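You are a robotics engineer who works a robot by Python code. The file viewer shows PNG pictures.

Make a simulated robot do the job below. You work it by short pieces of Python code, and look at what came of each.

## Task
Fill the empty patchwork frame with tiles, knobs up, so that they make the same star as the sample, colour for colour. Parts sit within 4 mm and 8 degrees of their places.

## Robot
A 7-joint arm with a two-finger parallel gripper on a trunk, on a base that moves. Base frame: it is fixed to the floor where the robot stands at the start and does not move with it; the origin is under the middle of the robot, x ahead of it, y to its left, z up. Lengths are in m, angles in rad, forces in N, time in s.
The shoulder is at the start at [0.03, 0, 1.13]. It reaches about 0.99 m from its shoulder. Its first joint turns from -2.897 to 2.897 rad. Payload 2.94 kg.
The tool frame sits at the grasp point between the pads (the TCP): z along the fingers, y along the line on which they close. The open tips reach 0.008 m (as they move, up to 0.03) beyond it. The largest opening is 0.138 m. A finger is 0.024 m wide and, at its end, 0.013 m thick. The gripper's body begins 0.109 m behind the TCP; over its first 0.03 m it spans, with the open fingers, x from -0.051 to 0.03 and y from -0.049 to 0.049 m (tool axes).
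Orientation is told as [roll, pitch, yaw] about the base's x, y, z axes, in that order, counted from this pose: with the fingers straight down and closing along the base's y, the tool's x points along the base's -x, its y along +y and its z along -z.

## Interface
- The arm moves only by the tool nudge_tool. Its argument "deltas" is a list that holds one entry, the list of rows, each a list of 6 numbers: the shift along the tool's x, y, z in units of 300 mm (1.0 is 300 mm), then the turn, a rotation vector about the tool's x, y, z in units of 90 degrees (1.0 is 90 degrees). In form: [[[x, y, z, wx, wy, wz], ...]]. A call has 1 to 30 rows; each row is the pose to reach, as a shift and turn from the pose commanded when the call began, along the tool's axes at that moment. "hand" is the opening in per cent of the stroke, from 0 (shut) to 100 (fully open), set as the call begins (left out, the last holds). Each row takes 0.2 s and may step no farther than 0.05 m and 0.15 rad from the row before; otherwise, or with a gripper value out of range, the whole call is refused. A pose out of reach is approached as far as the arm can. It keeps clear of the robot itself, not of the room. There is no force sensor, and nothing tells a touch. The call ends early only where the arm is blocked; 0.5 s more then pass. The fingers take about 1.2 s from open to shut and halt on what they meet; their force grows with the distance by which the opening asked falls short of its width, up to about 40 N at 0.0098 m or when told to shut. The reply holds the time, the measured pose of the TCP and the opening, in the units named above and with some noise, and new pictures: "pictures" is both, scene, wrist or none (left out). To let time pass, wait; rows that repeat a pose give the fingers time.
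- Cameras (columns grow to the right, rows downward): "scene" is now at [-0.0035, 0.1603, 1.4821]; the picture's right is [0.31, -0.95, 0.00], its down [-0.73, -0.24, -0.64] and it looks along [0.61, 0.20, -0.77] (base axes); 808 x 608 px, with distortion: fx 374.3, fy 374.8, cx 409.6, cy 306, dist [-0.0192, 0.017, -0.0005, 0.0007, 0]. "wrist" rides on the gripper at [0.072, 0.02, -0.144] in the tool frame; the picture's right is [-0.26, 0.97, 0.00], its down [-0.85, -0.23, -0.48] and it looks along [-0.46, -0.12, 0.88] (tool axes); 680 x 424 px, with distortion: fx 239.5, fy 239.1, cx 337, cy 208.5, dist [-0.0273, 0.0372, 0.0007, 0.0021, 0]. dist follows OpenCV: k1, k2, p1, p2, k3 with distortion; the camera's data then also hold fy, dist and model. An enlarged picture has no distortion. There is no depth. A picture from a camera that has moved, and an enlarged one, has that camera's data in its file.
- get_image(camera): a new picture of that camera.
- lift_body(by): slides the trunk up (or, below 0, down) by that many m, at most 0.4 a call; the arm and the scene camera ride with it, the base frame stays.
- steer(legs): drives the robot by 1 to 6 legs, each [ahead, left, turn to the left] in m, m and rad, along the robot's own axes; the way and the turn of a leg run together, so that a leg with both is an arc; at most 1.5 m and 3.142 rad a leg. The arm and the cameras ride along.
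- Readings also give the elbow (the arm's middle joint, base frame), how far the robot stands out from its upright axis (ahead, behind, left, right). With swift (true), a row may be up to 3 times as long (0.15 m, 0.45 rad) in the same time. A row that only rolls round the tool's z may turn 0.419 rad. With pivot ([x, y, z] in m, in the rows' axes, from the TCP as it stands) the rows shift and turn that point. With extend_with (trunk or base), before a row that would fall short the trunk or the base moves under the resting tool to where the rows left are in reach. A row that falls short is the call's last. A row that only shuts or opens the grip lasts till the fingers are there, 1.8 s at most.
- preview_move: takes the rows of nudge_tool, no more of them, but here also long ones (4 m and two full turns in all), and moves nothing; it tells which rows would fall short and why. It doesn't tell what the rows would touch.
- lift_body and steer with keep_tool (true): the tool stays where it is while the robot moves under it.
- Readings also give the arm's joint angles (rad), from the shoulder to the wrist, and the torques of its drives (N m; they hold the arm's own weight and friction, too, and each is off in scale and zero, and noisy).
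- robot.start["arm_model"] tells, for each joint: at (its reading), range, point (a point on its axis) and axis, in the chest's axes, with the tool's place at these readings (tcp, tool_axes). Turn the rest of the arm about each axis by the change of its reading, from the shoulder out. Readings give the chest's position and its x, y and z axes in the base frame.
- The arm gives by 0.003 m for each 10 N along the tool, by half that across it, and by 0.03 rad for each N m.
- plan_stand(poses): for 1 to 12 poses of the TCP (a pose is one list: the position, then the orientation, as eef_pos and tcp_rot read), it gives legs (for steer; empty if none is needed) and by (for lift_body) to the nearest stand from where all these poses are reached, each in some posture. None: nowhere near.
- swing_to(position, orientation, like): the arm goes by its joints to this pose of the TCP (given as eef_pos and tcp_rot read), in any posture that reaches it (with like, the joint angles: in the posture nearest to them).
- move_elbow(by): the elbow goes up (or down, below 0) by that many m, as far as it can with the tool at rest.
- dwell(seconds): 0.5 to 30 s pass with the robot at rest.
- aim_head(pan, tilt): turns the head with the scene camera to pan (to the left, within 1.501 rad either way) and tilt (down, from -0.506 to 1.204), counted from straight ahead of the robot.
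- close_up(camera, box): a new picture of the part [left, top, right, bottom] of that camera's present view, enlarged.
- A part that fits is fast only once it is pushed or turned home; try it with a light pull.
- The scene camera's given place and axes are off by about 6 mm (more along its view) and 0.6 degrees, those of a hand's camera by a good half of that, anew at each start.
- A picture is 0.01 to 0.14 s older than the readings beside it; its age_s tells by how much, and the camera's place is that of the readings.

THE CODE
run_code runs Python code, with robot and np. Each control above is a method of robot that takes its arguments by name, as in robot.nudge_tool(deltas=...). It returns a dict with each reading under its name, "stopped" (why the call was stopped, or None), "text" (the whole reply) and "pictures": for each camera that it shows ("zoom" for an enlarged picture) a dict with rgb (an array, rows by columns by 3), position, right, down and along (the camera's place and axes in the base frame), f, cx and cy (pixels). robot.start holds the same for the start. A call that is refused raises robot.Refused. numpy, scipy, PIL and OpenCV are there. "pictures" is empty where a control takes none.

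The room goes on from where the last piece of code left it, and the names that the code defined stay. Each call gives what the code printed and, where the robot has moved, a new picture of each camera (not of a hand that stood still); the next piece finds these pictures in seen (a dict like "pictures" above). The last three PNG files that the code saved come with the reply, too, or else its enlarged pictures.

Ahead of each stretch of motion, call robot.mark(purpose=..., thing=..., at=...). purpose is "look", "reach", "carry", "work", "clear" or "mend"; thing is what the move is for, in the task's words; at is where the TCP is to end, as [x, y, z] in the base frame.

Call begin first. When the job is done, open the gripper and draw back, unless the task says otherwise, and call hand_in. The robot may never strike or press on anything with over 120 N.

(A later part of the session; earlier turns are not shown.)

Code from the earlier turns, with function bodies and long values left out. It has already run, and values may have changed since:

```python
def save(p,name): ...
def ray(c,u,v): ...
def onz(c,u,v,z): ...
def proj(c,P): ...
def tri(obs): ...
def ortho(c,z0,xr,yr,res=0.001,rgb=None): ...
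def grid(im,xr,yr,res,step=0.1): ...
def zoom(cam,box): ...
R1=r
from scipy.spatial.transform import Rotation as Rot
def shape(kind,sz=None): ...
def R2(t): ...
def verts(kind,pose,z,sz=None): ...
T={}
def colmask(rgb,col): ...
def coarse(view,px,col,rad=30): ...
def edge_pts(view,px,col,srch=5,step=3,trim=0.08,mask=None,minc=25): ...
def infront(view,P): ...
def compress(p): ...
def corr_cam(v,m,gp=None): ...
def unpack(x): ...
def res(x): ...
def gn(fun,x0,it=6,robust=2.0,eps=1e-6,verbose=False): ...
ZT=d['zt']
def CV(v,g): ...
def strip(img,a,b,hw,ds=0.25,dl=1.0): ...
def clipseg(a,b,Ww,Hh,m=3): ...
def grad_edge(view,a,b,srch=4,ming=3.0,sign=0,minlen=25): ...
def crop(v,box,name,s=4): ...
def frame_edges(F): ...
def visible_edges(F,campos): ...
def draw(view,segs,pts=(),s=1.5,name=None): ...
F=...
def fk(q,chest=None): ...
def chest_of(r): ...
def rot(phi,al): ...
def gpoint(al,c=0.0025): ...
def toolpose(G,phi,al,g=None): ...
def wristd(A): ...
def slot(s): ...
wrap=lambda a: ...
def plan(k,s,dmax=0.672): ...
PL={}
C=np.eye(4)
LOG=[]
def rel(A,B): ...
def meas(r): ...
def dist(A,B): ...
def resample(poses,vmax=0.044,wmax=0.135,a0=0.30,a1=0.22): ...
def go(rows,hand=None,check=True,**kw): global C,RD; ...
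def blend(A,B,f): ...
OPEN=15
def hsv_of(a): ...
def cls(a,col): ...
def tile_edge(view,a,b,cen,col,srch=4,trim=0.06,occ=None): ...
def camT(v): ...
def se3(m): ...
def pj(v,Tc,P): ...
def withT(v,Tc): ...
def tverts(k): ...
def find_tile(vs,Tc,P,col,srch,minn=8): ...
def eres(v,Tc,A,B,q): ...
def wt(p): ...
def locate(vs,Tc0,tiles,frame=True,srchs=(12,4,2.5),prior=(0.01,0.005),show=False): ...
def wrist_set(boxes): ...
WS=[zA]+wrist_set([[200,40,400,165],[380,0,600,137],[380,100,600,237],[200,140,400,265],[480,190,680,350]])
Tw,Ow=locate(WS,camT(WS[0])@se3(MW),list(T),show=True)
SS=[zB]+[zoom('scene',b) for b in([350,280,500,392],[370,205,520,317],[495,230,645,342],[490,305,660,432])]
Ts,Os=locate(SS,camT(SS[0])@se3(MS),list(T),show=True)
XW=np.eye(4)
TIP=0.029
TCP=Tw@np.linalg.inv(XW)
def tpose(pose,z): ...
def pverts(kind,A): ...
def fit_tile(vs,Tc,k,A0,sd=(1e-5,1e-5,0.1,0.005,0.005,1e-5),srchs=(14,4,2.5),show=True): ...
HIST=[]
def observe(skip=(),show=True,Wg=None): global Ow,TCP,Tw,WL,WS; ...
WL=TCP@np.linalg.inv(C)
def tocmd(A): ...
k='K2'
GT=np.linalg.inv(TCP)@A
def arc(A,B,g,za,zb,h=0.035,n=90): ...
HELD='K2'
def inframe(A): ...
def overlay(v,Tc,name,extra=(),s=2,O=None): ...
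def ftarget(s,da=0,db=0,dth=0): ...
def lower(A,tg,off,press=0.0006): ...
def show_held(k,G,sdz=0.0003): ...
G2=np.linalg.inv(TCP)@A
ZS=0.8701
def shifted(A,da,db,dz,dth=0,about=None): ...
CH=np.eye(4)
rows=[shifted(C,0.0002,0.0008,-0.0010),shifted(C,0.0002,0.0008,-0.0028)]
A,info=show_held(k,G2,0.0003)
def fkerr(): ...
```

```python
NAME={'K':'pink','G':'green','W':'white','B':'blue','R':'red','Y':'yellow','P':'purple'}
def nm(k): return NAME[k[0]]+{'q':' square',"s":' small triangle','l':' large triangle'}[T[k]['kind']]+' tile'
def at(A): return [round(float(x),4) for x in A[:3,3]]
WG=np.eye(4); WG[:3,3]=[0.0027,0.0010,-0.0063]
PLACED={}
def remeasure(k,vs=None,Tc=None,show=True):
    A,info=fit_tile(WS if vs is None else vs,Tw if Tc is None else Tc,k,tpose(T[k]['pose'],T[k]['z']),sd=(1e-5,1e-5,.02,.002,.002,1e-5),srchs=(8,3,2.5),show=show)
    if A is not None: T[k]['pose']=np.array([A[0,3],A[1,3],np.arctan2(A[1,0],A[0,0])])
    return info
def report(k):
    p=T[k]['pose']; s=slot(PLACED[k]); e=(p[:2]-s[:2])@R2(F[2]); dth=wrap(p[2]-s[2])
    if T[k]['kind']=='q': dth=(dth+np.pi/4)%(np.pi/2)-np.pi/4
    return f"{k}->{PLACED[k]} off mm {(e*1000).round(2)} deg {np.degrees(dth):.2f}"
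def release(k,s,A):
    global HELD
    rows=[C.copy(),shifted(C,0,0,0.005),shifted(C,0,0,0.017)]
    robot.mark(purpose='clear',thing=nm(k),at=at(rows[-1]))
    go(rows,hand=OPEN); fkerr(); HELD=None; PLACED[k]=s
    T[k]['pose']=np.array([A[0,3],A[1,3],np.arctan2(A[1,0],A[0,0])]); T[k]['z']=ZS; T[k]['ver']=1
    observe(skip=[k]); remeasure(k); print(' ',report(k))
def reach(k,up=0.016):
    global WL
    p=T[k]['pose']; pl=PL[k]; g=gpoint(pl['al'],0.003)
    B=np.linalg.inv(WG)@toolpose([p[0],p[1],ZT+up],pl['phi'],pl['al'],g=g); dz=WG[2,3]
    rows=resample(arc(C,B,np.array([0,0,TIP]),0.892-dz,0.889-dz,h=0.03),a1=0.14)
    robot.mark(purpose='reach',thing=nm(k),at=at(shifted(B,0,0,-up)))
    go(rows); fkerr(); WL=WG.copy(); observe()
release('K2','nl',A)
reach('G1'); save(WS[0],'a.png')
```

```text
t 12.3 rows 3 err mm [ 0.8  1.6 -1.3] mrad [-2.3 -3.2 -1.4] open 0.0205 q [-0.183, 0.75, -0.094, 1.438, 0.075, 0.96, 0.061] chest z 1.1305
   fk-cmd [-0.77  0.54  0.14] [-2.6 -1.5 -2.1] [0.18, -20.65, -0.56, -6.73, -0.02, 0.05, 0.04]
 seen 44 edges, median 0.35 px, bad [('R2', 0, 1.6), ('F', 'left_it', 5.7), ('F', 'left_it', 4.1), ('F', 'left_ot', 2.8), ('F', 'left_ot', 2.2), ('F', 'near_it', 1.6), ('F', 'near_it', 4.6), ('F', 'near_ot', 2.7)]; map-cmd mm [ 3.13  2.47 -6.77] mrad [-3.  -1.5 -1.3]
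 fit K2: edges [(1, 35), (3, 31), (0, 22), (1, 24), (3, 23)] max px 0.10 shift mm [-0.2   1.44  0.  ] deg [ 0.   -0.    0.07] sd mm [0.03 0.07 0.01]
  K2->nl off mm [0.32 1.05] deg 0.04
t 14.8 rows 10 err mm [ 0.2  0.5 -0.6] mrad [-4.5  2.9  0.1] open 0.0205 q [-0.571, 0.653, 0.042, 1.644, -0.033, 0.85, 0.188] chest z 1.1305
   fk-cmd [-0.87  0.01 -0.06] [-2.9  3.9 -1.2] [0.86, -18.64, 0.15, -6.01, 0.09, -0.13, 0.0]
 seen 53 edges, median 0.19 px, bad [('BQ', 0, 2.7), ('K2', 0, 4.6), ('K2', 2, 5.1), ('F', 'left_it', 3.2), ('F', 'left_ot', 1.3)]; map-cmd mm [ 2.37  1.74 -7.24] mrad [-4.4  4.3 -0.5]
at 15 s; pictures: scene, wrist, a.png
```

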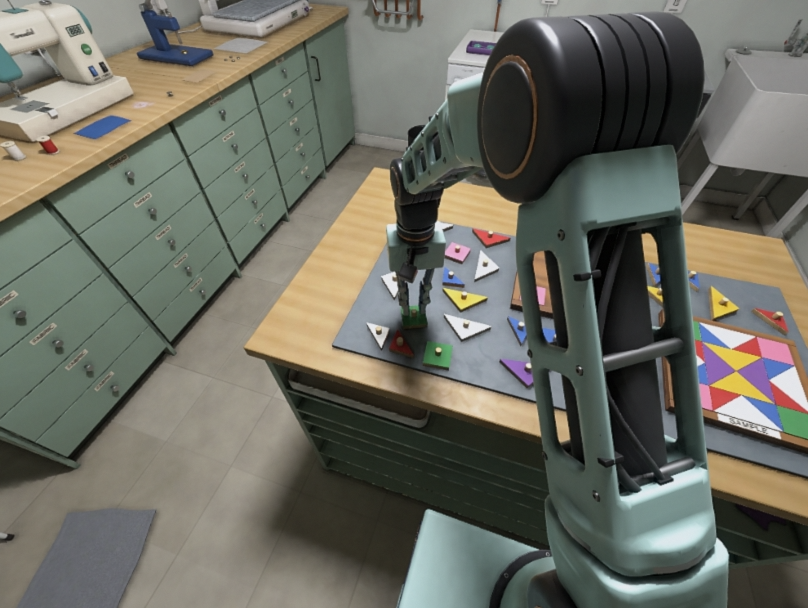

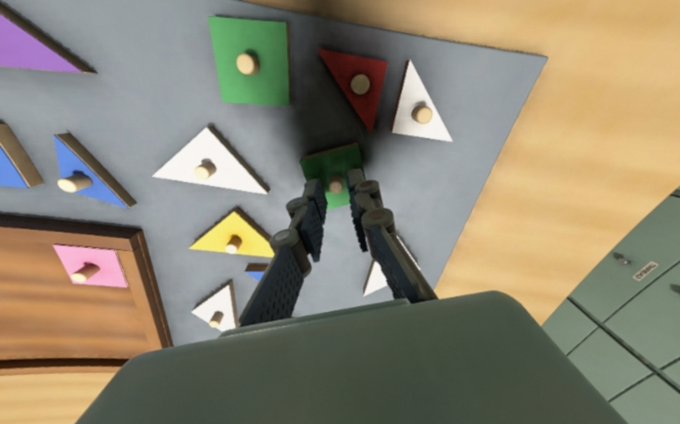

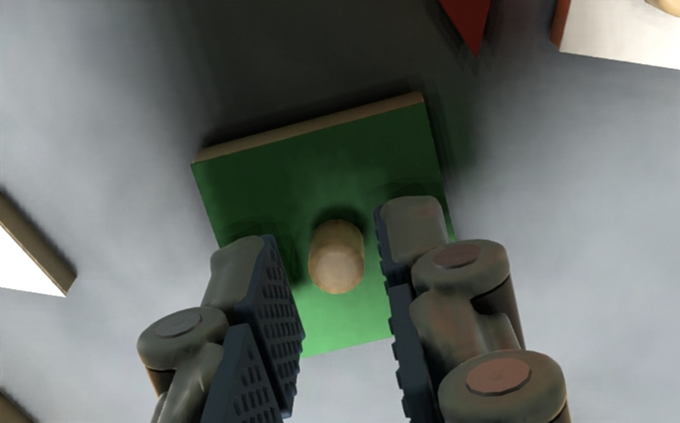

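```python
remeasure('K2'); print(report('K2'))
px=pj(dict(f=239.5,cx=337,cy=208.5),Tw,tverts('K2')).mean(0); print(px)
zk=zoom('wrist',[px[0]-57,px[1]-36,px[0]+57,px[1]+36]); overlay(zk,Tw,'a.png')
remeasure('K2',[zk]); print(report('K2'))
```

```text
fit K2: edges [(0, 30), (1, 48), (2, 35)] max px 0.25 shift mm [ 0.31 -1.85  0.  ] deg [-0.   -0.   -0.16] sd mm [0.09 0.06 0.01]
K2->nl off mm [ 0.27 -0.83] deg -0.12
[ 94.55527156 265.46044519]
 fit K2: edges [(0, 67), (1, 93), (2, 72), (3, 85)] max px 0.87 shift mm [0.21 0.14 0.  ] deg [-0.   -0.    0.04] sd mm [0.04 0.04 0.01]
K2->nl off mm [ 0.5  -0.73] deg -0.08
at 15 s; pictures: a.png
```

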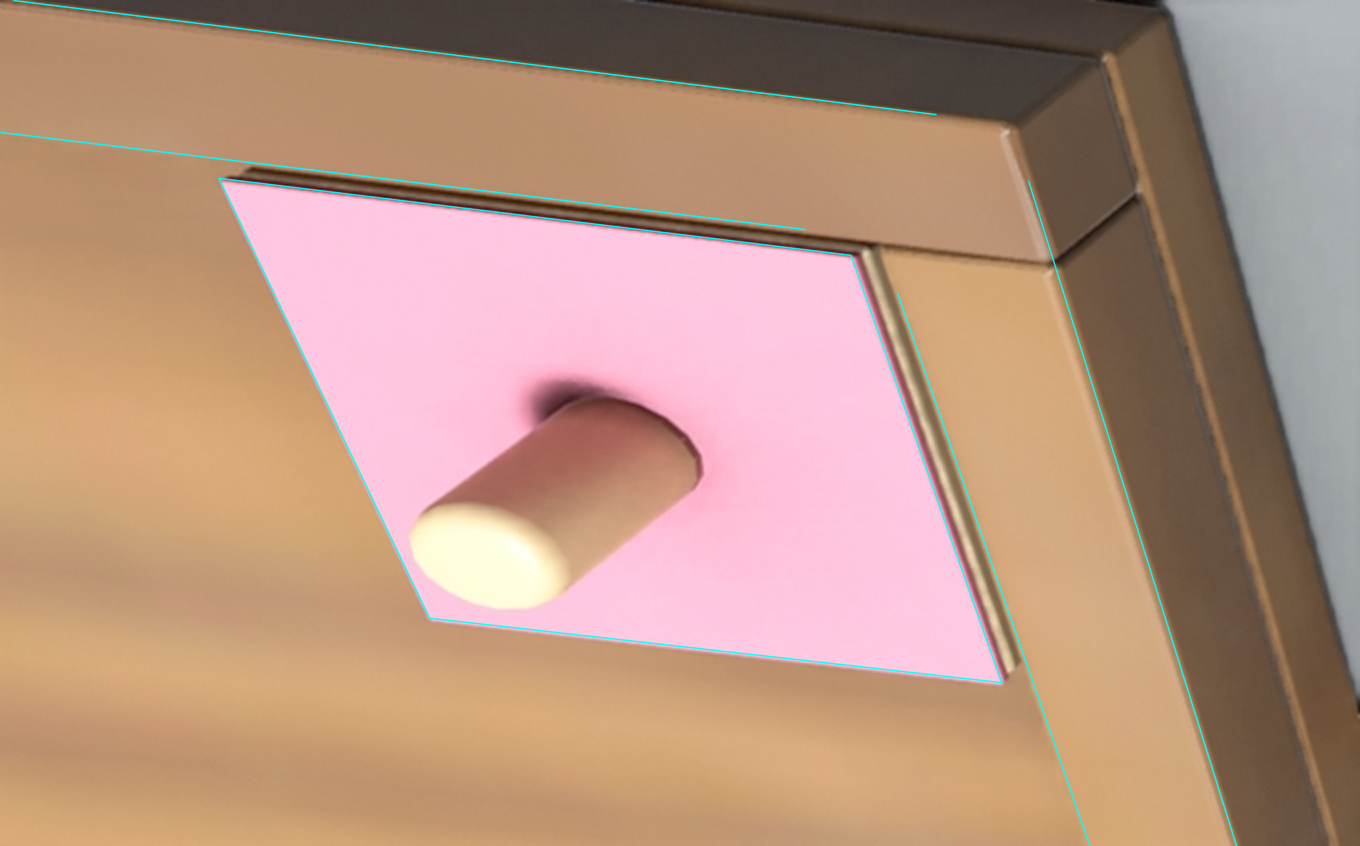

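```python
T['K2']['pose']=ftarget('nl',0.00035,-0.00055,-0.001); ZS=0.8702; T['K2']['z']=ZS; HOV=0.015
def grasp(k):
    global GT,HELD
    A,info=fit_tile(WS[:1],Tw,k,tpose(T[k]['pose'],ZT),sd=(1e-5,1e-5,.01,.0007,.0007,1e-5),srchs=(6,3),show=False)
    p=T[k]['pose']; pl=PL[k]
    if A is not None and np.linalg.norm(A[:2,3]-p[:2])>0.001: print(' tile seen off by',((A[:2,3]-p[:2])*1000).round(2))
    B=tocmd(toolpose([p[0],p[1],ZT],pl['phi'],pl['al'],g=gpoint(pl['al'],0.003)))
    rows=[blend(C,B,s) for s in (0.35,0.8,1.0)]
    robot.mark(purpose='reach',thing=nm(k),at=at(B))
    go(rows); r=go([C.copy()],hand=0,check=False); fkerr()
    assert 0.0095<r['opening']<0.014,'grip'
    HELD=k; observe()
    A,info=fit_tile(WS[:1],Tw,k,tpose(p,ZT),sd=(1e-5,1e-5,.03,.002,.002,1e-5)); GT=np.linalg.inv(TCP)@A
    print(' in hand mm',(GT[:3,3]*1000).round(2),'wanted',(gpoint(pl['al'],0.003)*1000).round(2))
def aim(k,A,**kw):
    tg=ftarget(PL[k]['slot'],**kw)
    if T[k]['kind']=='q':
        want=T[k]['pose'][2]+PL[k]['dl']; tg[2]+=np.pi/2*np.round((want-tg[2])/(np.pi/2))
    return tg
def carry(k,off,**kw):
    global WL,A,G2,TG,OFF
    TG=aim(k,None,**kw); OFF=off; o=R2(F[2])@np.array(off)
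    B=np.linalg.inv(WG)@tpose(np.r_[TG[:2]+o,TG[2]],ZS+HOV)@np.linalg.inv(GT); dz=WG[2,3]
    rows=resample(arc(C,B,GT[:3,3],0.891-dz,0.900-dz,h=0.03),a1=0.12)
    robot.mark(purpose='carry',thing=nm(k),at=at(shifted(B,0,0,-HOV)))
    r=go(rows); fkerr(); assert r['opening']>0.0095,'lost'
    WL=WG.copy(); observe(); A,info=show_held(k,GT); G2=np.linalg.inv(TCP)@A; miss()
def miss():
    e=(A[:2,3]-TG[:2])@R2(F[2]); print(f" from aim mm {(e*1000).round(2)} deg {np.degrees(wrap(np.arctan2(A[1,0],A[0,0])-TG[2])):.2f}")
grasp('G1'); carry('G1',(0.0012,0.0012))
overlay(WS[0],Tw,'a.png',[pverts('q',A)])
```

```text
t 15.7 rows 3 err mm [ 1.9  1.1 -0.3] mrad [-2.9  0.4 -1.4] open 0.0205 q [-0.569, 0.674, 0.04, 1.66, -0.037, 0.806, 0.188] chest z 1.1305
t 16.5 rows 1 err mm [ 1.9  1.1 -0.5] mrad [-2.9  0.4 -1.4] open 0.012 q [-0.571, 0.674, 0.04, 1.66, -0.037, 0.806, 0.188] chest z 1.1305
   fk-cmd [-0.62 -0.58 -0.62] [-4.1  1.4 -0.1] [0.35, -18.83, 0.24, -6.7, 0.0, -0.07, -0.03]
 seen 42 edges, median 0.20 px, bad [('Y1', 2, 2.8), ('F', 'left_it', 3.2), ('F', 'left_ot', 1.3)]; map-cmd mm [ 2.99  1.31 -7.35] mrad [-4.1  1.2 -1.3]
 fit G1: edges [(2, 37), (3, 14)] max px 0.01 shift mm [ 0.61 -0.89  0.  ] deg [-0.   -0.   -0.06] sd mm [0.1  0.07 0.01]
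 in hand mm [ 0.45 -0.34 31.89] wanted [ 0.  0. 32.]
t 19.7 rows 14 err mm [ 1.3 -0.2  1.7] mrad [-4.3 -1.2 -1.6] open 0.012 q [0.066, 0.77, -0.129, 1.403, 0.103, 0.974, -0.237] chest z 1.1303
   fk-cmd [ 0.23 -0.26  1.26] [-3.5  1.7 -2. ] [0.28, -21.34, -0.71, -6.98, 0.04, -0.16, 0.08]
 seen 41 edges, median 0.41 px, bad [('K2', 1, 1.3), ('F', 'left_ib', 5.2), ('F', 'near_it', 2.3), ('F', 'near_it', 4.8), ('F', 'near_ot', 3.2), ('F', 'near_ot', 2.1), ('F', 'near_ot', 2.6)]; map-cmd mm [ 4.23  0.52 -5.57] mrad [-2.6  2.1 -1.8]
 fit G1: edges [(0, 40), (1, 40), (3, 14)] max px 0.23 shift mm [-0.06  0.03  0.07] deg [ 0.02 -0.03 -0.36] sd mm [0.09 0.07 0.25]
 tile in frame mm [-76.12 -78.19] deg -0.46 top-ZS mm 15.80 tilt mrad [1.7 2.2]
 from aim mm [2.48 0.41] deg -0.46
at 20 s; pictures: scene, wrist, a.png
```

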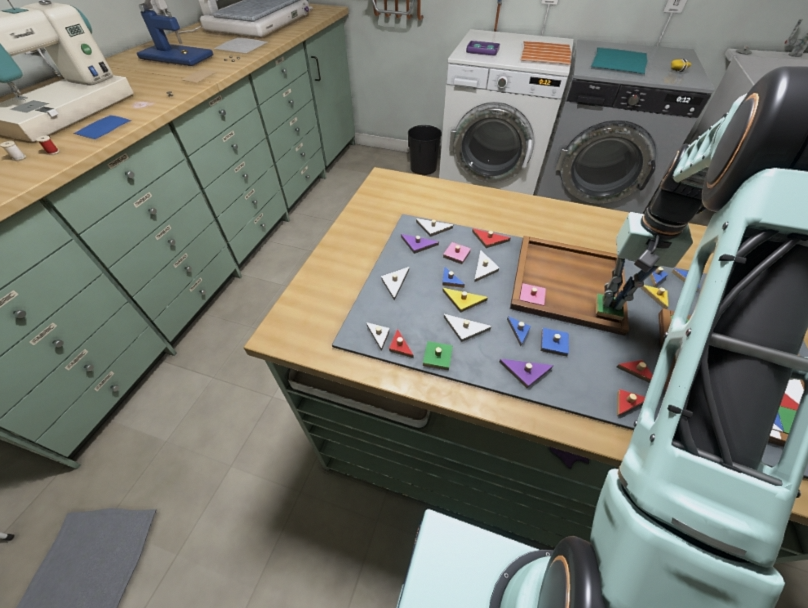

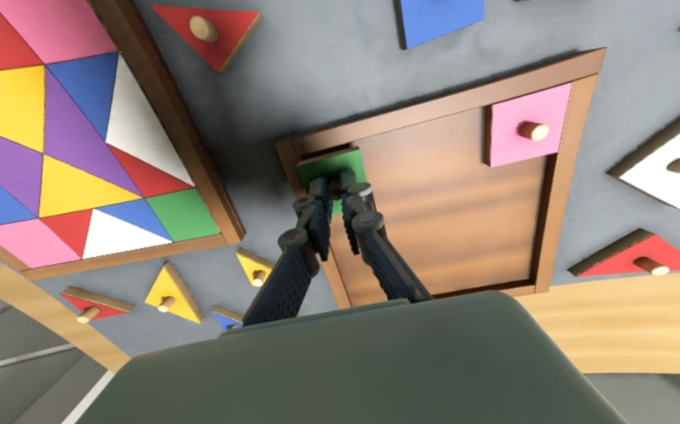

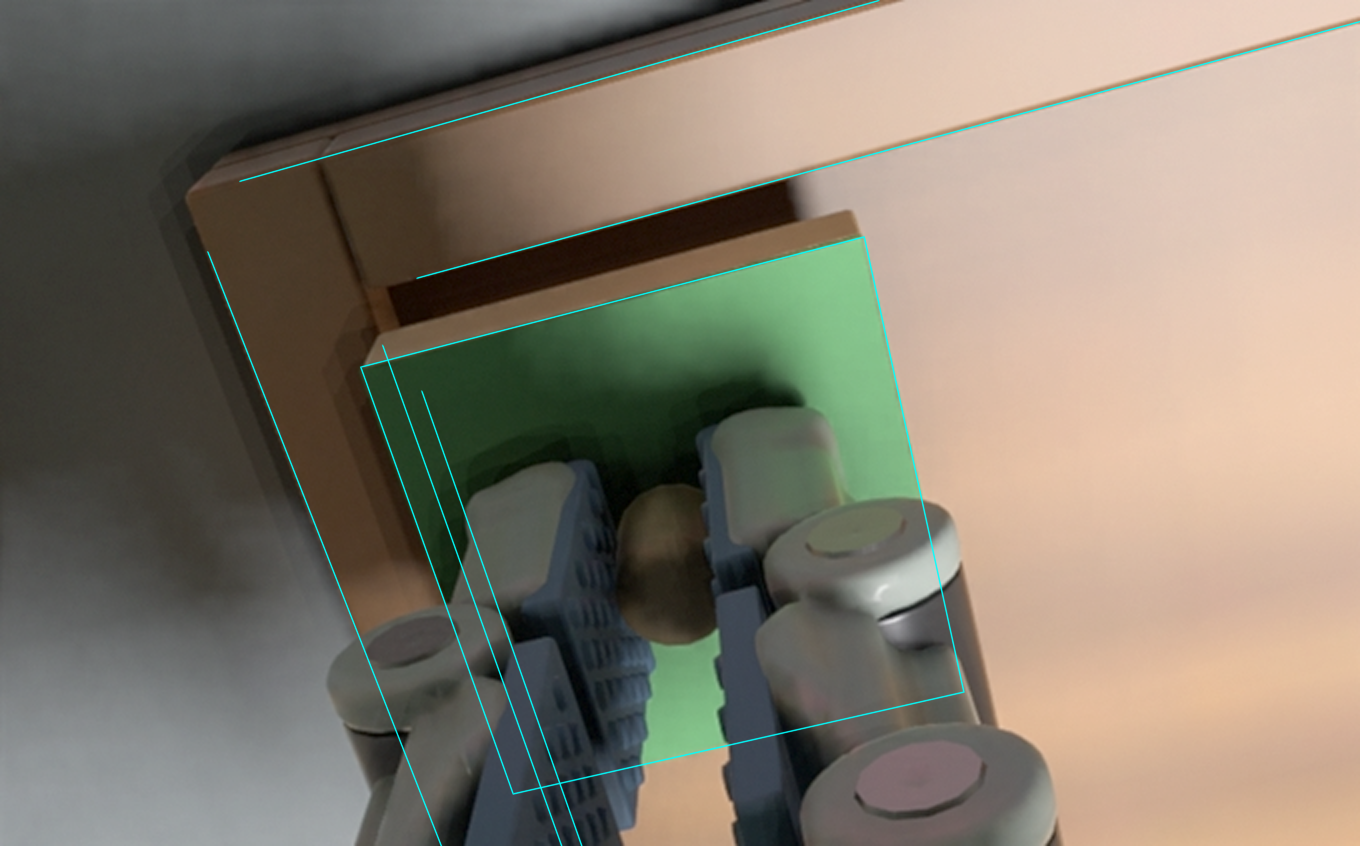

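```python
def lower(A,tg,off,zend=-0.0006):
    G=np.linalg.inv(TCP)@A; o=R2(F[2])@np.array(off); z0=A[2,3]; po=np.r_[tg[:2]+o,tg[2]]
    W_=[(po,z0-0.001),(po,ZS+0.0115),(po,ZS+0.007),(po,ZS+0.003)]
    if np.linalg.norm(o)>1e-4: W_+=[(tg,ZS+0.0016)]
    W_+=[(tg,ZS+zend)]
    return [tocmd(tpose(p,z)@np.linalg.inv(G)) for p,z in W_]
def insert(k,tg=None,off=None,zend=-0.0006):
    global A,TG
    if tg is not None: TG=tg
    rows=lower(A,TG,OFF if off is None else off,zend)
    robot.mark(purpose='carry',thing=nm(k),at=at(rows[-1]))
    go(rows); fkerr(); observe(); A,info=show_held(k,G2); miss()
insert('G1',aim('G1',None,da=-0.0003,db=-0.0003),off=(0.0015,0.0015))
overlay(WS[0],Tw,'a.png',[pverts('q',A)])
```

```text
t 21.2 rows 6 err mm [2.1 1.4 1.9] mrad [ 0.6  0.9 -0.6] open 0.012 q [0.075, 0.785, -0.122, 1.424, 0.108, 0.934, -0.253] chest z 1.1304
   fk-cmd [ 1.17 -0.72  2.35] [-0.5 -0.4 -2.7] [1.47, -17.76, -1.31, -6.19, -0.26, -0.36, -0.04]
 seen 37 edges, median 0.39 px, bad [('K2', 1, 1.4), ('F', 'near_it', 2.3), ('F', 'near_it', 3.7), ('F', 'near_ot', 3.4), ('F', 'near_ot', 2.2), ('F', 'near_ot', 2.7), ('F', 'near_ot', 1.6), ('F', 'right_it', 1.4), ('F', 'right_ot', 1.3), ('F', 'right_ib', 1.6)]; map-cmd mm [ 3.92  0.99 -4.98] mrad [-0.5  2.  -0.7]
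 fit G1: edges [(0, 40), (1, 54), (3, 14)] max px 0.14 shift mm [ 0.09  0.1  -0.09] deg [-0.01  0.04  0.35] sd mm [0.09 0.06 0.25]
 tile in frame mm [-78.96 -78.2 ] deg 0.41 top-ZS mm -0.11 tilt mrad [ 0.6 -1.9]
 from aim mm [-0.06  0.7 ] deg 0.41
at 21 s; pictures: scene, wrist, a.png
```

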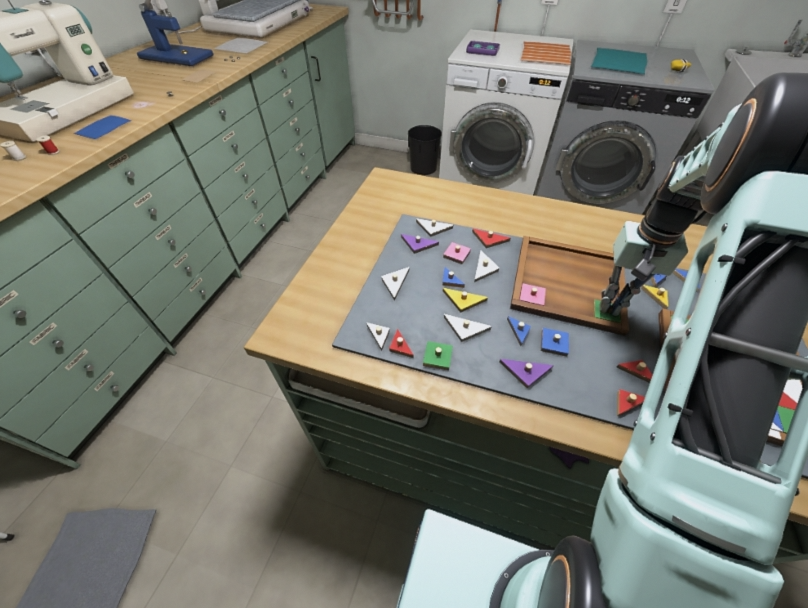

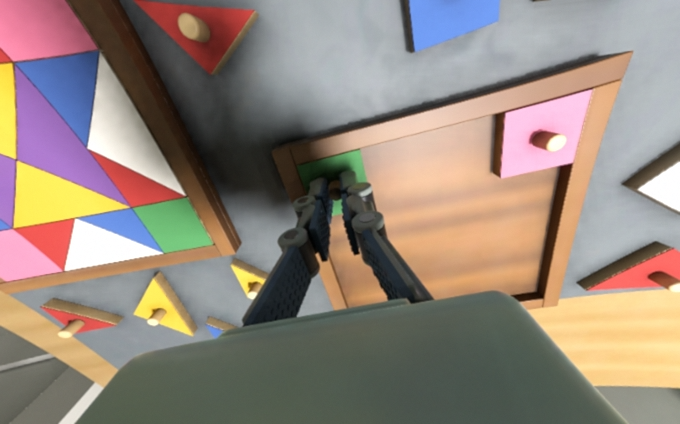

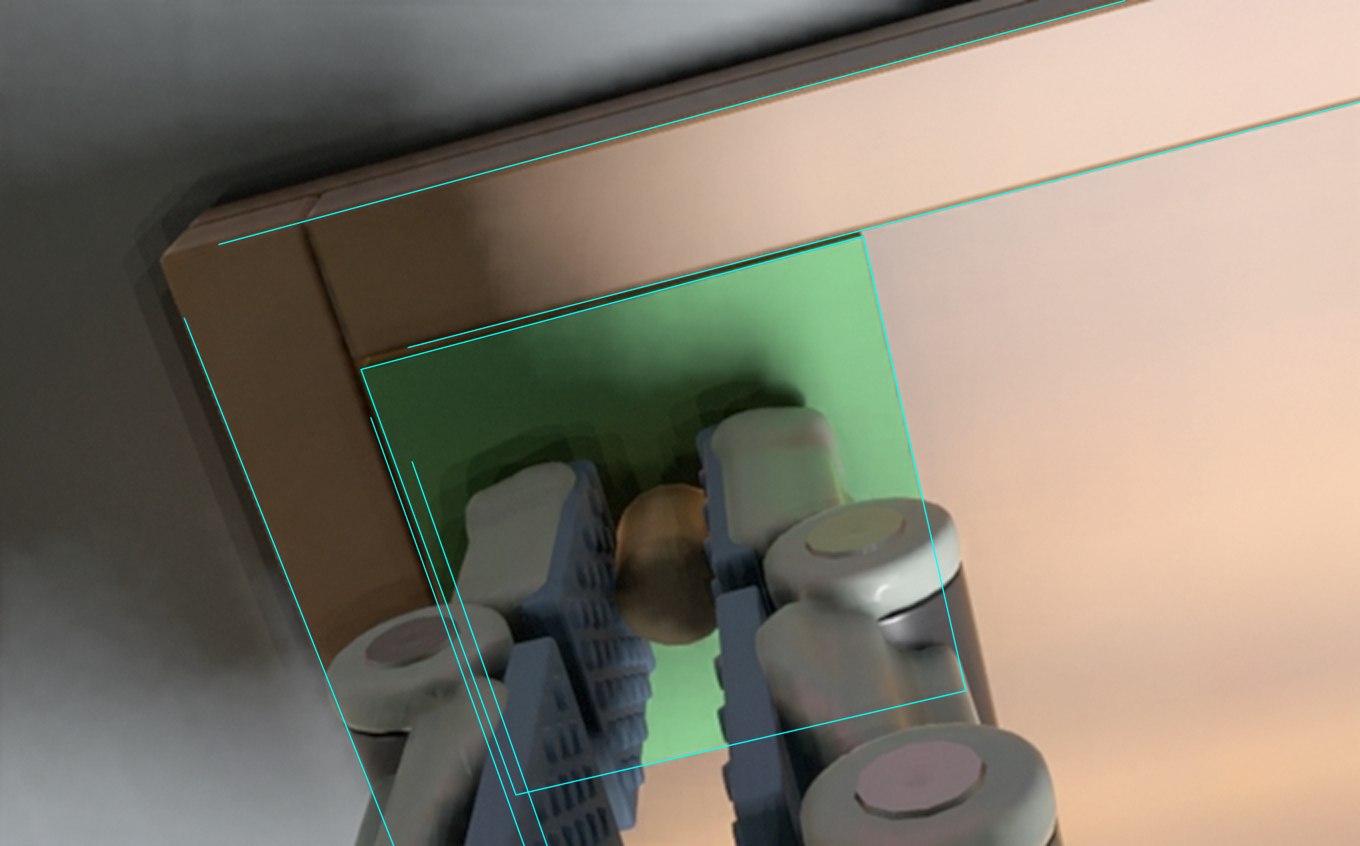

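```python
def release(k,A):
    global HELD
    rows=[C.copy(),shifted(C,0,0,0.005),shifted(C,0,0,0.017)]
    robot.mark(purpose='clear',thing=nm(k),at=at(rows[-1]))
    go(rows,hand=OPEN); HELD=None; PLACED[k]=PL[k]['slot']
    T[k]['pose']=np.array([A[0,3],A[1,3],np.arctan2(A[1,0],A[0,0])]); T[k]['z']=ZS; T[k]['ver']=1; print(' held ',report(k))
def show_held(k,G,sdz=0.0003):
    A0=TCP@G; A,info=fit_tile(WS[:1],Tw,k,A0,sd=(.003,.003,.05,.002,.002,sdz))
    if abs(info['m'][2])<0.011: A[:3,:3]=Rot.from_euler('z',-0.6*info['m'][2]).as_matrix()@A[:3,:3]
    q=inframe(A)
    print(f" tile in frame mm {(q[:2]*1000).round(2)} deg {np.degrees(q[2]):.2f} top-ZS mm {(A[2,3]-ZS)*1000:.2f} tilt mrad {(A[:2,2]*1000).round(1)}"); return A,info
SBOX=[[495,230,645,342],[350,280,500,392],[370,205,520,317],[490,305,660,432]]
def scene_check(ks=None,update=False,name=None):
    global Ts,SS
    SS=[zoom('scene',b) for b in SBOX]
    Ts,Os=locate(SS,Ts,[k for k in T if k not in PLACED and k!=HELD],srchs=(4,2.5),prior=(0.002,0.001))
    for k in (ks or PLACED):
        A,info=fit_tile(SS[:1],Ts,k,tpose(T[k]['pose'],T[k]['z']),sd=(1e-5,1e-5,.02,.002,.002,1e-5),srchs=(4,2.5),show=False)
        if A is None: print('  scene:',k,'not seen'); continue
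        print(f"  scene: {report(k)} | seen shift mm {((info['m'][3:5]@R2(F[2]))*1000).round(2)} deg {np.degrees(info['m'][2]):.2f} edges {info['edges']} px {max(info['rr']):.1f}")
    if name: save(SS[0],name)
release('G1',A)
WG[:3,3]=[0.0030,0.0012,-0.0064]
reach('G2'); save(WS[0],'a.png'); scene_check(name='b.png')
```

```text
t 22.5 rows 3 err mm [0.5 1.  0.9] mrad [ 0.6  0.9 -0.6] open 0.0204 q [0.073, 0.759, -0.122, 1.424, 0.103, 0.96, -0.25] chest z 1.1303
 held  G1->nr off mm [-0.36  0.4 ] deg 0.41
t 25.4 rows 12 err mm [-0.4 -1.3 -0.2] mrad [ 0.9  4.4 -0.9] open 0.0204 q [-0.639, 0.311, -0.049, 2.278, -0.129, 0.321, 0.361] chest z 1.1303
   fk-cmd [-1.48 -1.98 -0.45] [-0.1  4.  -1.1] [0.9, -12.95, 0.04, -5.24, 0.04, -0.46, -0.01]
 seen 34 edges, median 0.32 px, bad []; map-cmd mm [ 0.97 -0.79 -7.62] mrad [ 0.5  3.1 -0.9]
  scene: K2->nl off mm [ 0.35 -0.55] deg -0.06 | seen shift mm [-0.06  0.11] deg -0.00 edges [0, 1, 2, 3] px 0.1
  scene: G1->nr off mm [-0.36  0.4 ] deg 0.41 | seen shift mm [0.26 0.03] deg 0.88 edges [0, 1, 3] px 0.4
at 25 s; pictures: scene, wrist, a.png, b.png
```

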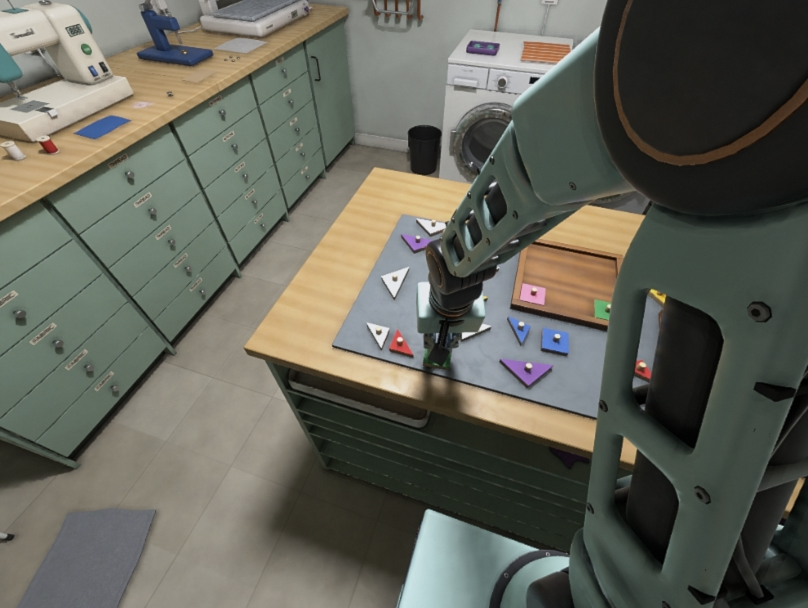

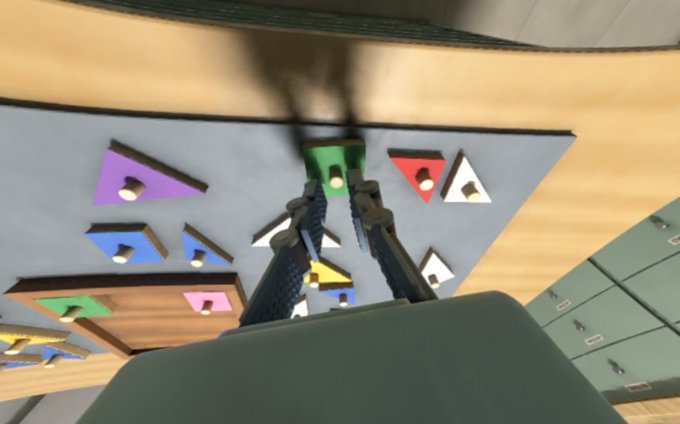

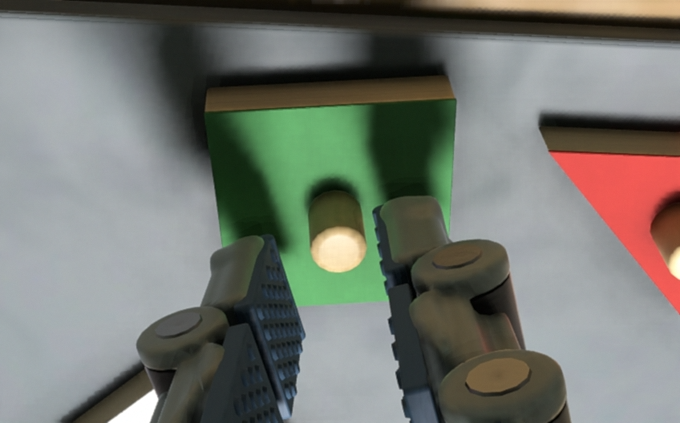

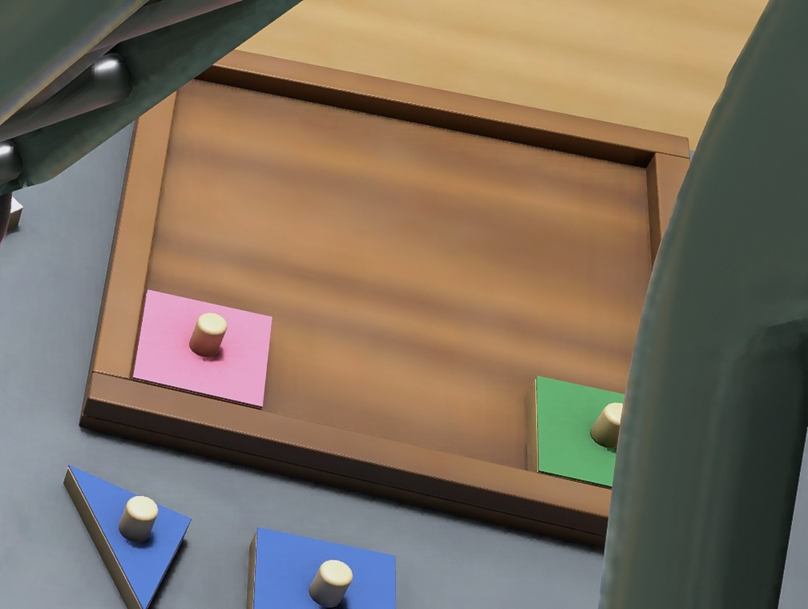

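```python
def scene_check(ks=None,update=True,name=None,quiet=False):
    global Ts,SS
    SS=[zoom('scene',b) for b in SBOX]
    Ts,Os=locate(SS,Ts,[k for k in T if k not in PLACED and k!=HELD],srchs=(4,2.5),prior=(0.002,0.001))
    for k in (ks or PLACED):
        A,info=fit_tile(SS[:1],Ts,k,tpose(T[k]['pose'],T[k]['z']),sd=(1e-5,1e-5,.02,.002,.002,1e-5),srchs=(4,2.5),show=False)
        if A is None: continue
        good=len(info['edges'])>=(3 if T[k]['kind']=='q' else 2) and max(info['rr'])<0.7 and info['sd'][3:5].max()<0.0003
        sh=np.linalg.norm(info['m'][3:5])>0.00025 or abs(info['m'][2])>0.006
        if update and good and sh: T[k]['pose']=np.array([A[0,3],A[1,3],np.arctan2(A[1,0],A[0,0])]); T[k]['ver']+=1
        if sh or not quiet: print(f"  scene: {report(k)} | shift mm {((info['m'][3:5]@R2(F[2]))*1000).round(2)} deg {np.degrees(info['m'][2]):.2f} edges {info['edges']} px {max(info['rr']):.1f}"+(' UPDATED' if update and good and sh else ''))
    if name: save(SS[0],name)
scene_check()
grasp('G2'); carry('G2',(-0.0013,-0.0013))
overlay(WS[0],Tw,'a.png',[pverts('q',A)]); save(zoom('scene',[480,200,615,302]),'b.png')
```

```text
scene: K2->nl off mm [ 0.35 -0.55] deg -0.06 | shift mm [-0.06  0.11] deg -0.00 edges [0, 1, 2, 3] px 0.1
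  scene: G1->nr off mm [-0.1   0.42] deg 1.27 | shift mm [0.26 0.01] deg 0.86 edges [0, 1, 3] px 0.4 UPDATED
t 26.2 rows 3 err mm [ 0.6 -1.4 -1.9] mrad [ 1.4  7.5 -1.8] open 0.0204 q [-0.642, 0.356, -0.054, 2.272, -0.133, 0.281, 0.368] chest z 1.1303
t 27.0 rows 1 err mm [ 0.1 -1.1 -1.9] mrad [-1.2  0.2  1.7] open 0.012 q [-0.656, 0.354, -0.065, 2.276, -0.145, 0.274, 0.377] chest z 1.1303
   fk-cmd [-0.21 -1.29  0.02] [ 0.4 -1.9  2.3] [-0.15, -12.47, -0.65, -5.27, -0.14, -0.43, 0.04]
 seen 25 edges, median 0.26 px, bad []; map-cmd mm [ 1.1   0.66 -7.61] mrad [ 0.3 -0.4  5. ]
 fit G2: edges [(0, 39), (1, 17), (2, 31), (3, 10)] max px 1.02 shift mm [-0.7   0.55  0.  ] deg [ 0.   -0.   -0.53] sd mm [0.06 0.04 0.01]
 in hand mm [ 6.88 -0.29 33.39] wanted [ 5.61  0.   33.68]
t 30.3 rows 14 err mm [-1.1  0.5 -0.2] mrad [-1.4  3.   6.7] open 0.012 q [-0.072, 1.019, 0.017, 0.932, 0.037, 0.949, -0.213] chest z 1.1303
   fk-cmd [-1.42 -0.39  1.92] [-1.3  0.9  5.5] [0.11, -24.2, 0.38, -8.39, 0.13, -0.5, 0.07]
 seen 41 edges, median 0.30 px, bad [('B3', 1, 2.3), ('F', 'far_ib', 2.3), ('F', 'left_ot', 2.1), ('F', 'left_ib', 3.1), ('F', 'right_ib', 1.7)]; map-cmd mm [ 1.7   1.09 -5.9 ] mrad [-1.5  2.2  6.2]
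 fit G2: edges [(0, 40), (1, 54), (3, 9)] max px 0.41 shift mm [-0.19  0.02  0.28] deg [ 0.03 -0.19  0.38] sd mm [0.17 0.1  0.28]
 tile in frame mm [75.74 77.47] deg 0.51 top-ZS mm 15.77 tilt mrad [-1.1  1.1]
 from aim mm [-2.86 -1.13] deg 0.51
at 30 s; pictures: scene, wrist, a.png, b.png
```

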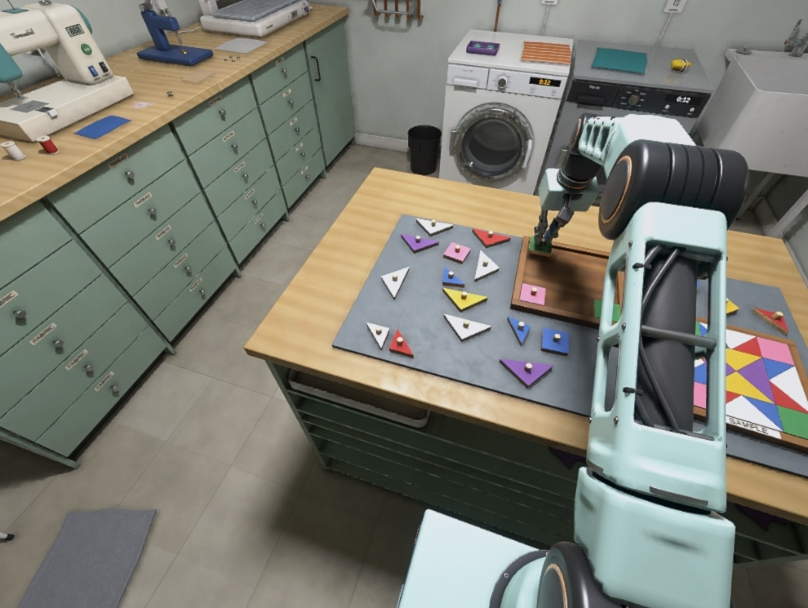

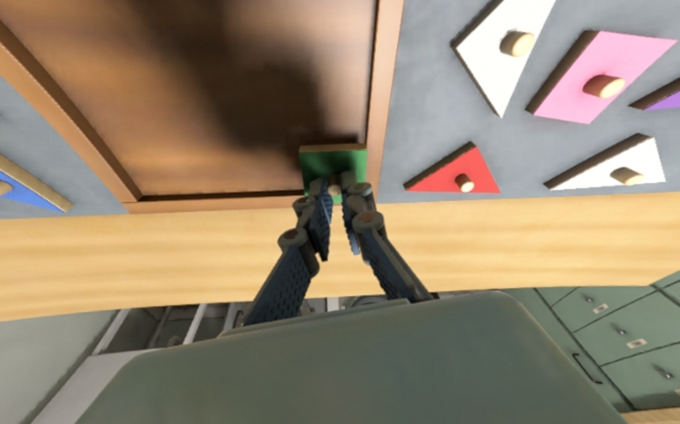

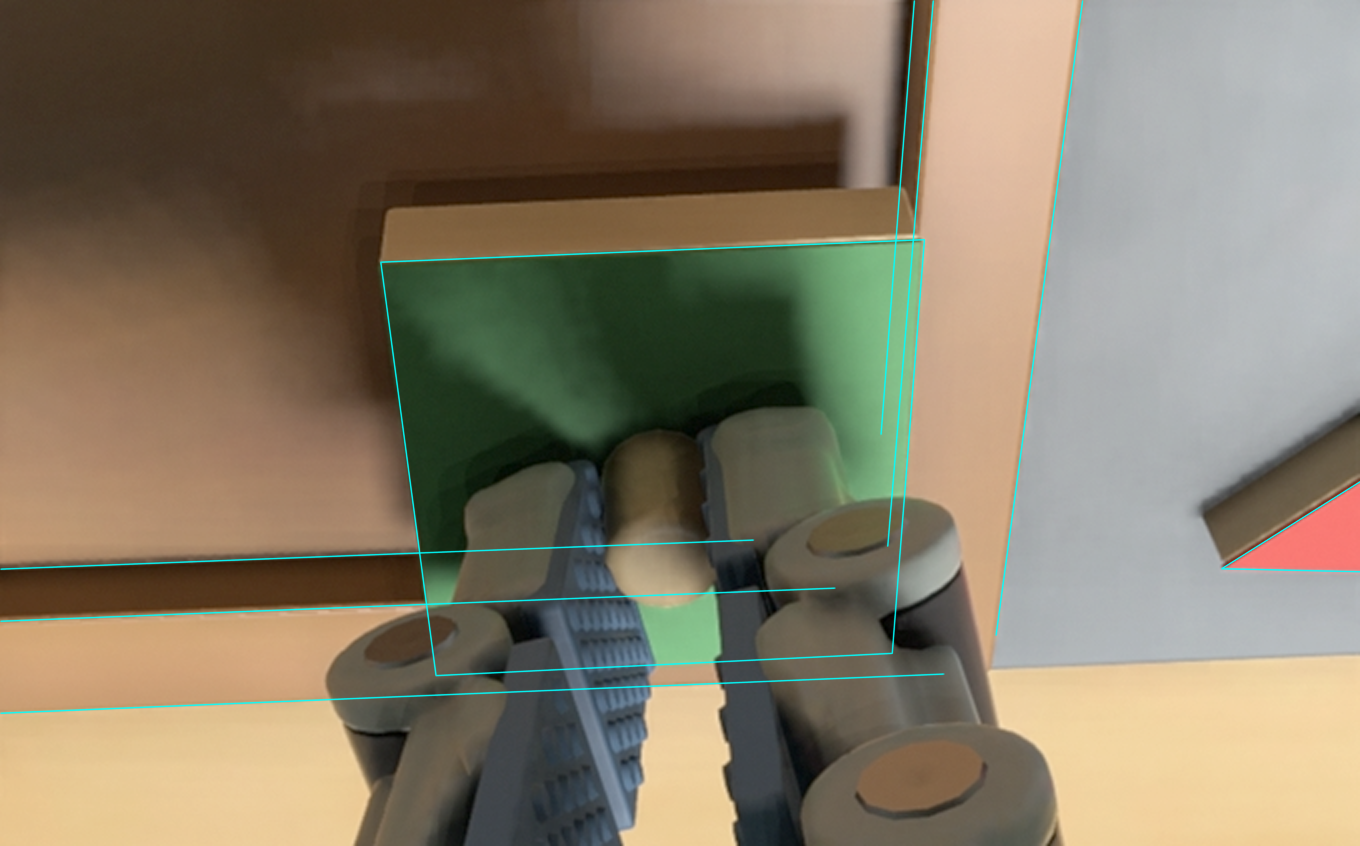

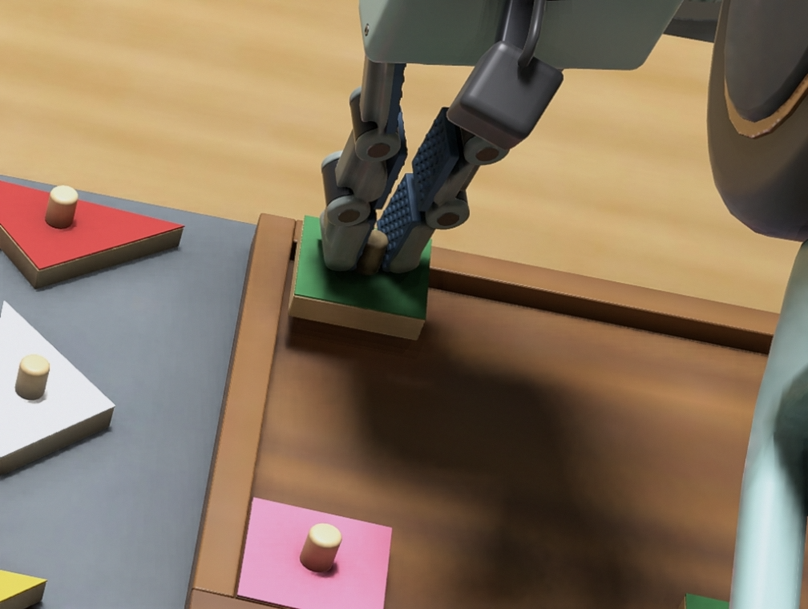

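```python
insert('G2',aim('G2',None,da=0.0002,db=0.0002),off=(-0.0015,-0.0015),zend=-0.0002)
overlay(WS[0],Tw,'a.png',[pverts('q',A)])
```

```text
t 31.8 rows 6 err mm [0.6 0.4 1.6] mrad [-4.7  2.   4. ] open 0.012 q [-0.077, 1.054, 0.012, 0.911, 0.037, 0.937, -0.199] chest z 1.1303
   fk-cmd [-1.13 -0.68  1.51] [-3.9  2.2  2.4] [0.51, -25.05, 0.25, -8.78, 0.1, -1.23, -0.08]
 seen 44 edges, median 0.42 px, bad [('B3', 1, 2.6), ('F', 'far_it', 2.4), ('F', 'far_ib', 2.9), ('F', 'far_ib', 2.3), ('F', 'far_ib', 2.3), ('F', 'left_ot', 2.1), ('F', 'left_ib', 4.2), ('F', 'right_ib', 1.9)]; map-cmd mm [ 1.69  1.34 -5.43] mrad [-4.4  2.4  4.2]
 fit G2: edges [(0, 40), (1, 31), (3, 10)] max px 0.21 shift mm [-0.   -0.06  0.07] deg [ 0.02 -0.05  0.21] sd mm [0.15 0.09 0.26]
 tile in frame mm [78.85 78.89] deg -0.03 top-ZS mm 0.35 tilt mrad [-0.6  2.6]
 from aim mm [0.05 0.09] deg -0.03
at 32 s; pictures: scene, wrist, a.png
```

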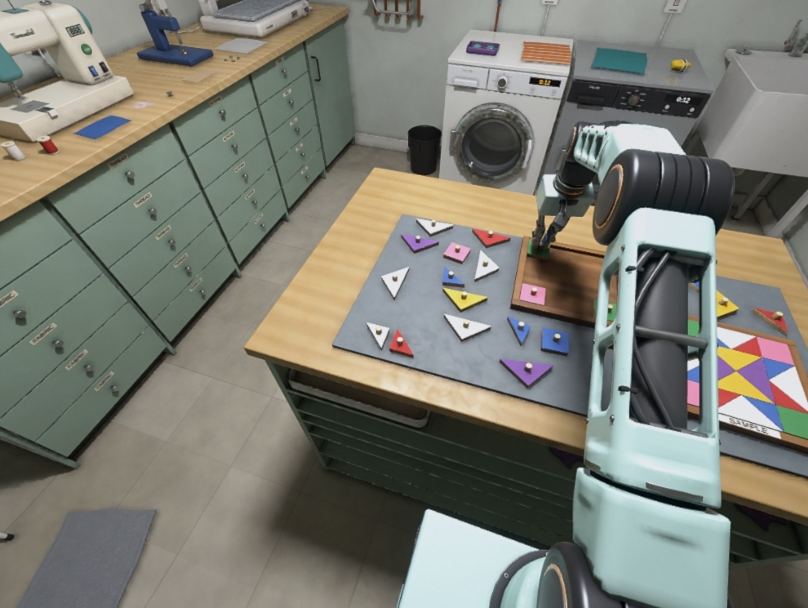

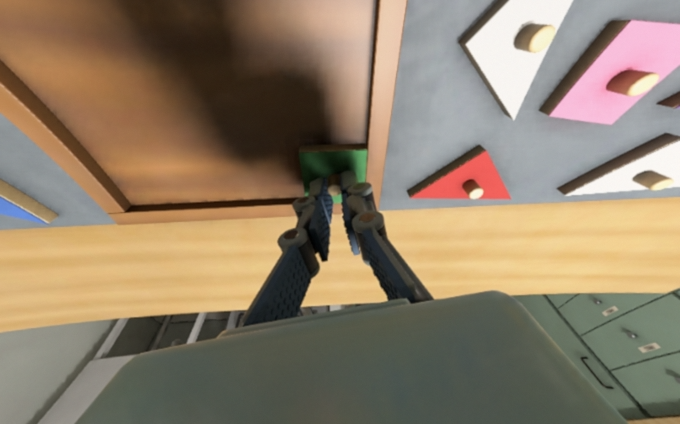

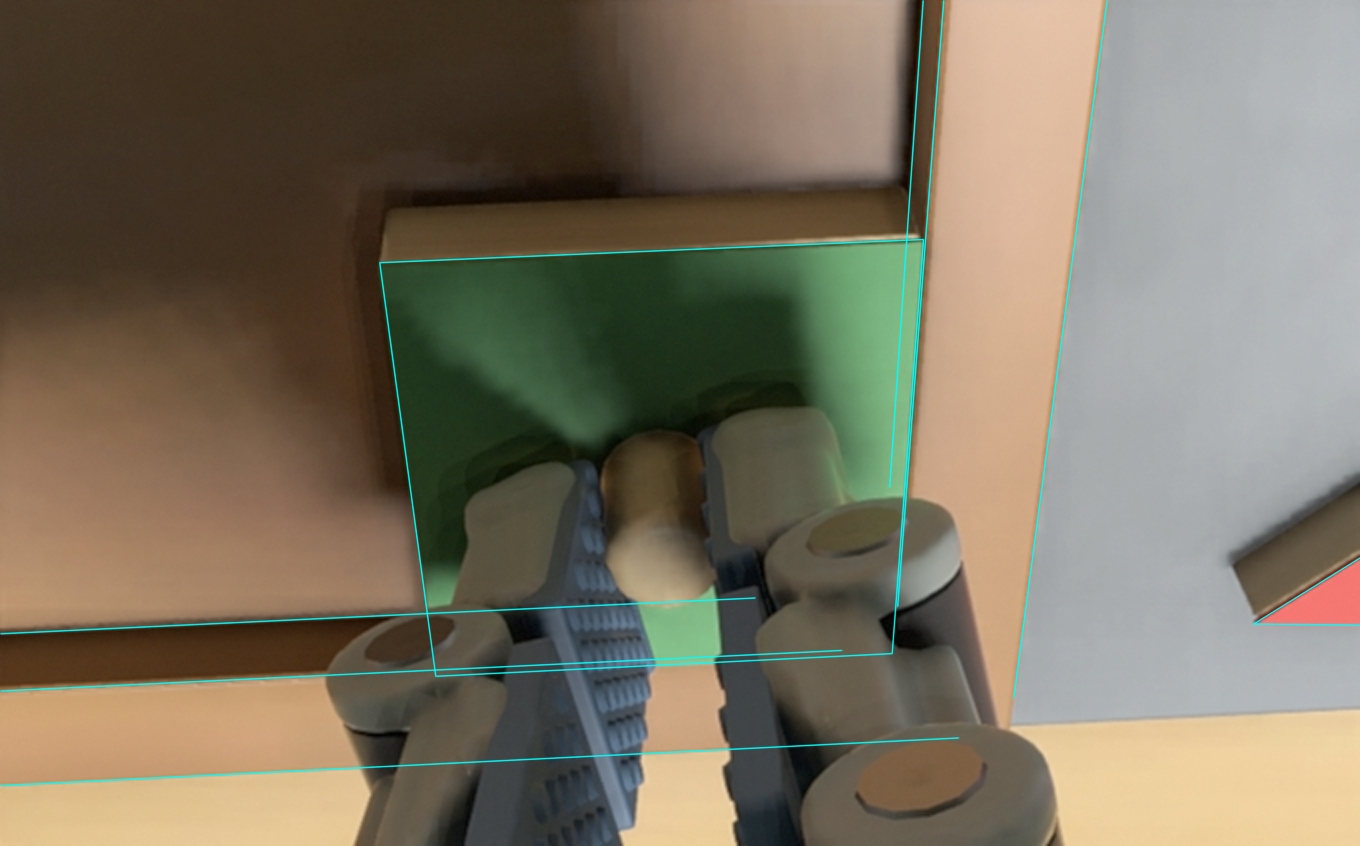

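```python
release('G2',A)
WG[:3,3]=[0.0024,0.0010,-0.0064]
reach('K1'); scene_check()
grasp('K1'); carry('K1',(-0.0013,0.0013))
overlay(WS[0],Tw,'a.png',[pverts('q',A)])
```

```text
t 33.1 rows 3 err mm [0.7 0.3 0.5] mrad [-4.7  2.   4. ] open 0.0202 q [-0.075, 1.038, 0.012, 0.894, 0.035, 0.97, -0.199] chest z 1.1303
 held  G2->fl off mm [0.25 0.29] deg -0.03
t 35.1 rows 8 err mm [-0.9  1.   1.7] mrad [-1.8 -1.1  2.9] open 0.0202 q [-0.49, 0.953, -0.136, 1.101, -0.005, 0.836, 0.422] chest z 1.1303
   fk-cmd [-0.88 -0.71  0.48] [-1.8 -1.   2.7] [0.78, -23.38, -0.96, -7.86, -0.05, -0.61, 0.0]
 seen 54 edges, median 0.26 px, bad [('B1', 0, 1.8), ('F', 'far_it', 1.9), ('F', 'left_it', 1.8), ('F', 'left_ot', 1.7), ('F', 'right_it', 1.6)]; map-cmd mm [ 2.11  1.9  -6.32] mrad [-1.5 -0.5  4.3]
  scene: G1->nr off mm [-0.1   0.42] deg 1.27 | shift mm [-0.09 -0.  ] deg -0.37 edges [1, 3] px 0.2
t 36.1 rows 3 err mm [0.8 0.3 0.8] mrad [-3.9 -3.7  0.9] open 0.0202 q [-0.49, 0.976, -0.138, 1.107, -0.003, 0.808, 0.431] chest z 1.1303
t 36.9 rows 1 err mm [0.8 0.2 0.8] mrad [-3.9 -3.7  0.9] open 0.012 q [-0.49, 0.976, -0.138, 1.107, -0.003, 0.808, 0.431] chest z 1.1303
   fk-cmd [-0.55 -0.86  0.04] [-2.8 -1.2 -1.2] [0.44, -23.41, -1.2, -7.51, -0.14, -0.56, 0.05]
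 seen 40 edges, median 0.25 px, bad [('B1', 0, 1.5), ('F', 'left_it', 1.8), ('F', 'left_ot', 2.0), ('F', 'left_ot', 1.3)]; map-cmd mm [ 2.42  1.94 -6.7 ] mrad [-1.7 -0.7  0.8]
 fit K1: edges [(0, 40), (1, 19), (2, 21), (3, 9)] max px 1.17 shift mm [-0.19 -0.39  0.  ] deg [ 0.   -0.   -0.23] sd mm [0.07 0.04 0.01]
 in hand mm [ 6.54 -0.35 33.28] wanted [ 6.1   0.   33.81]
t 39.9 rows 13 err mm [ 2.  -0.   0.4] mrad [-3.2 -1.9 -0.8] open 0.012 q [0.157, 1.023, 0.014, 0.934, 0.098, 0.923, -0.398] chest z 1.1291
   fk-cmd [ 0.58 -1.21  1.15] [-4.2 -0.7 -4.1] [1.23, -24.04, -0.05, -7.88, 0.14, -0.65, -0.02]
 seen 42 edges, median 0.36 px, bad [('F', 'far_it', 1.9), ('F', 'left_it', 2.5), ('F', 'right_it', 1.6), ('F', 'right_ot', 1.6), ('F', 'right_ot', 1.3)]; map-cmd mm [ 4.03  0.51 -6.15] mrad [-3.8 -0.5 -2.7]
 fit K1: edges [(0, 40), (1, 58), (2, 18), (3, 10)] max px 0.28 shift mm [0.11 0.09 0.3 ] deg [-0.03  0.12  0.28] sd mm [0.12 0.05 0.17]
 tile in frame mm [ 78.92 -78.16] deg -0.04 top-ZS mm 15.55 tilt mrad [1.6 4.3]
 from aim mm [0.32 0.44] deg -0.04
at 40 s; pictures: scene, wrist, a.png
```

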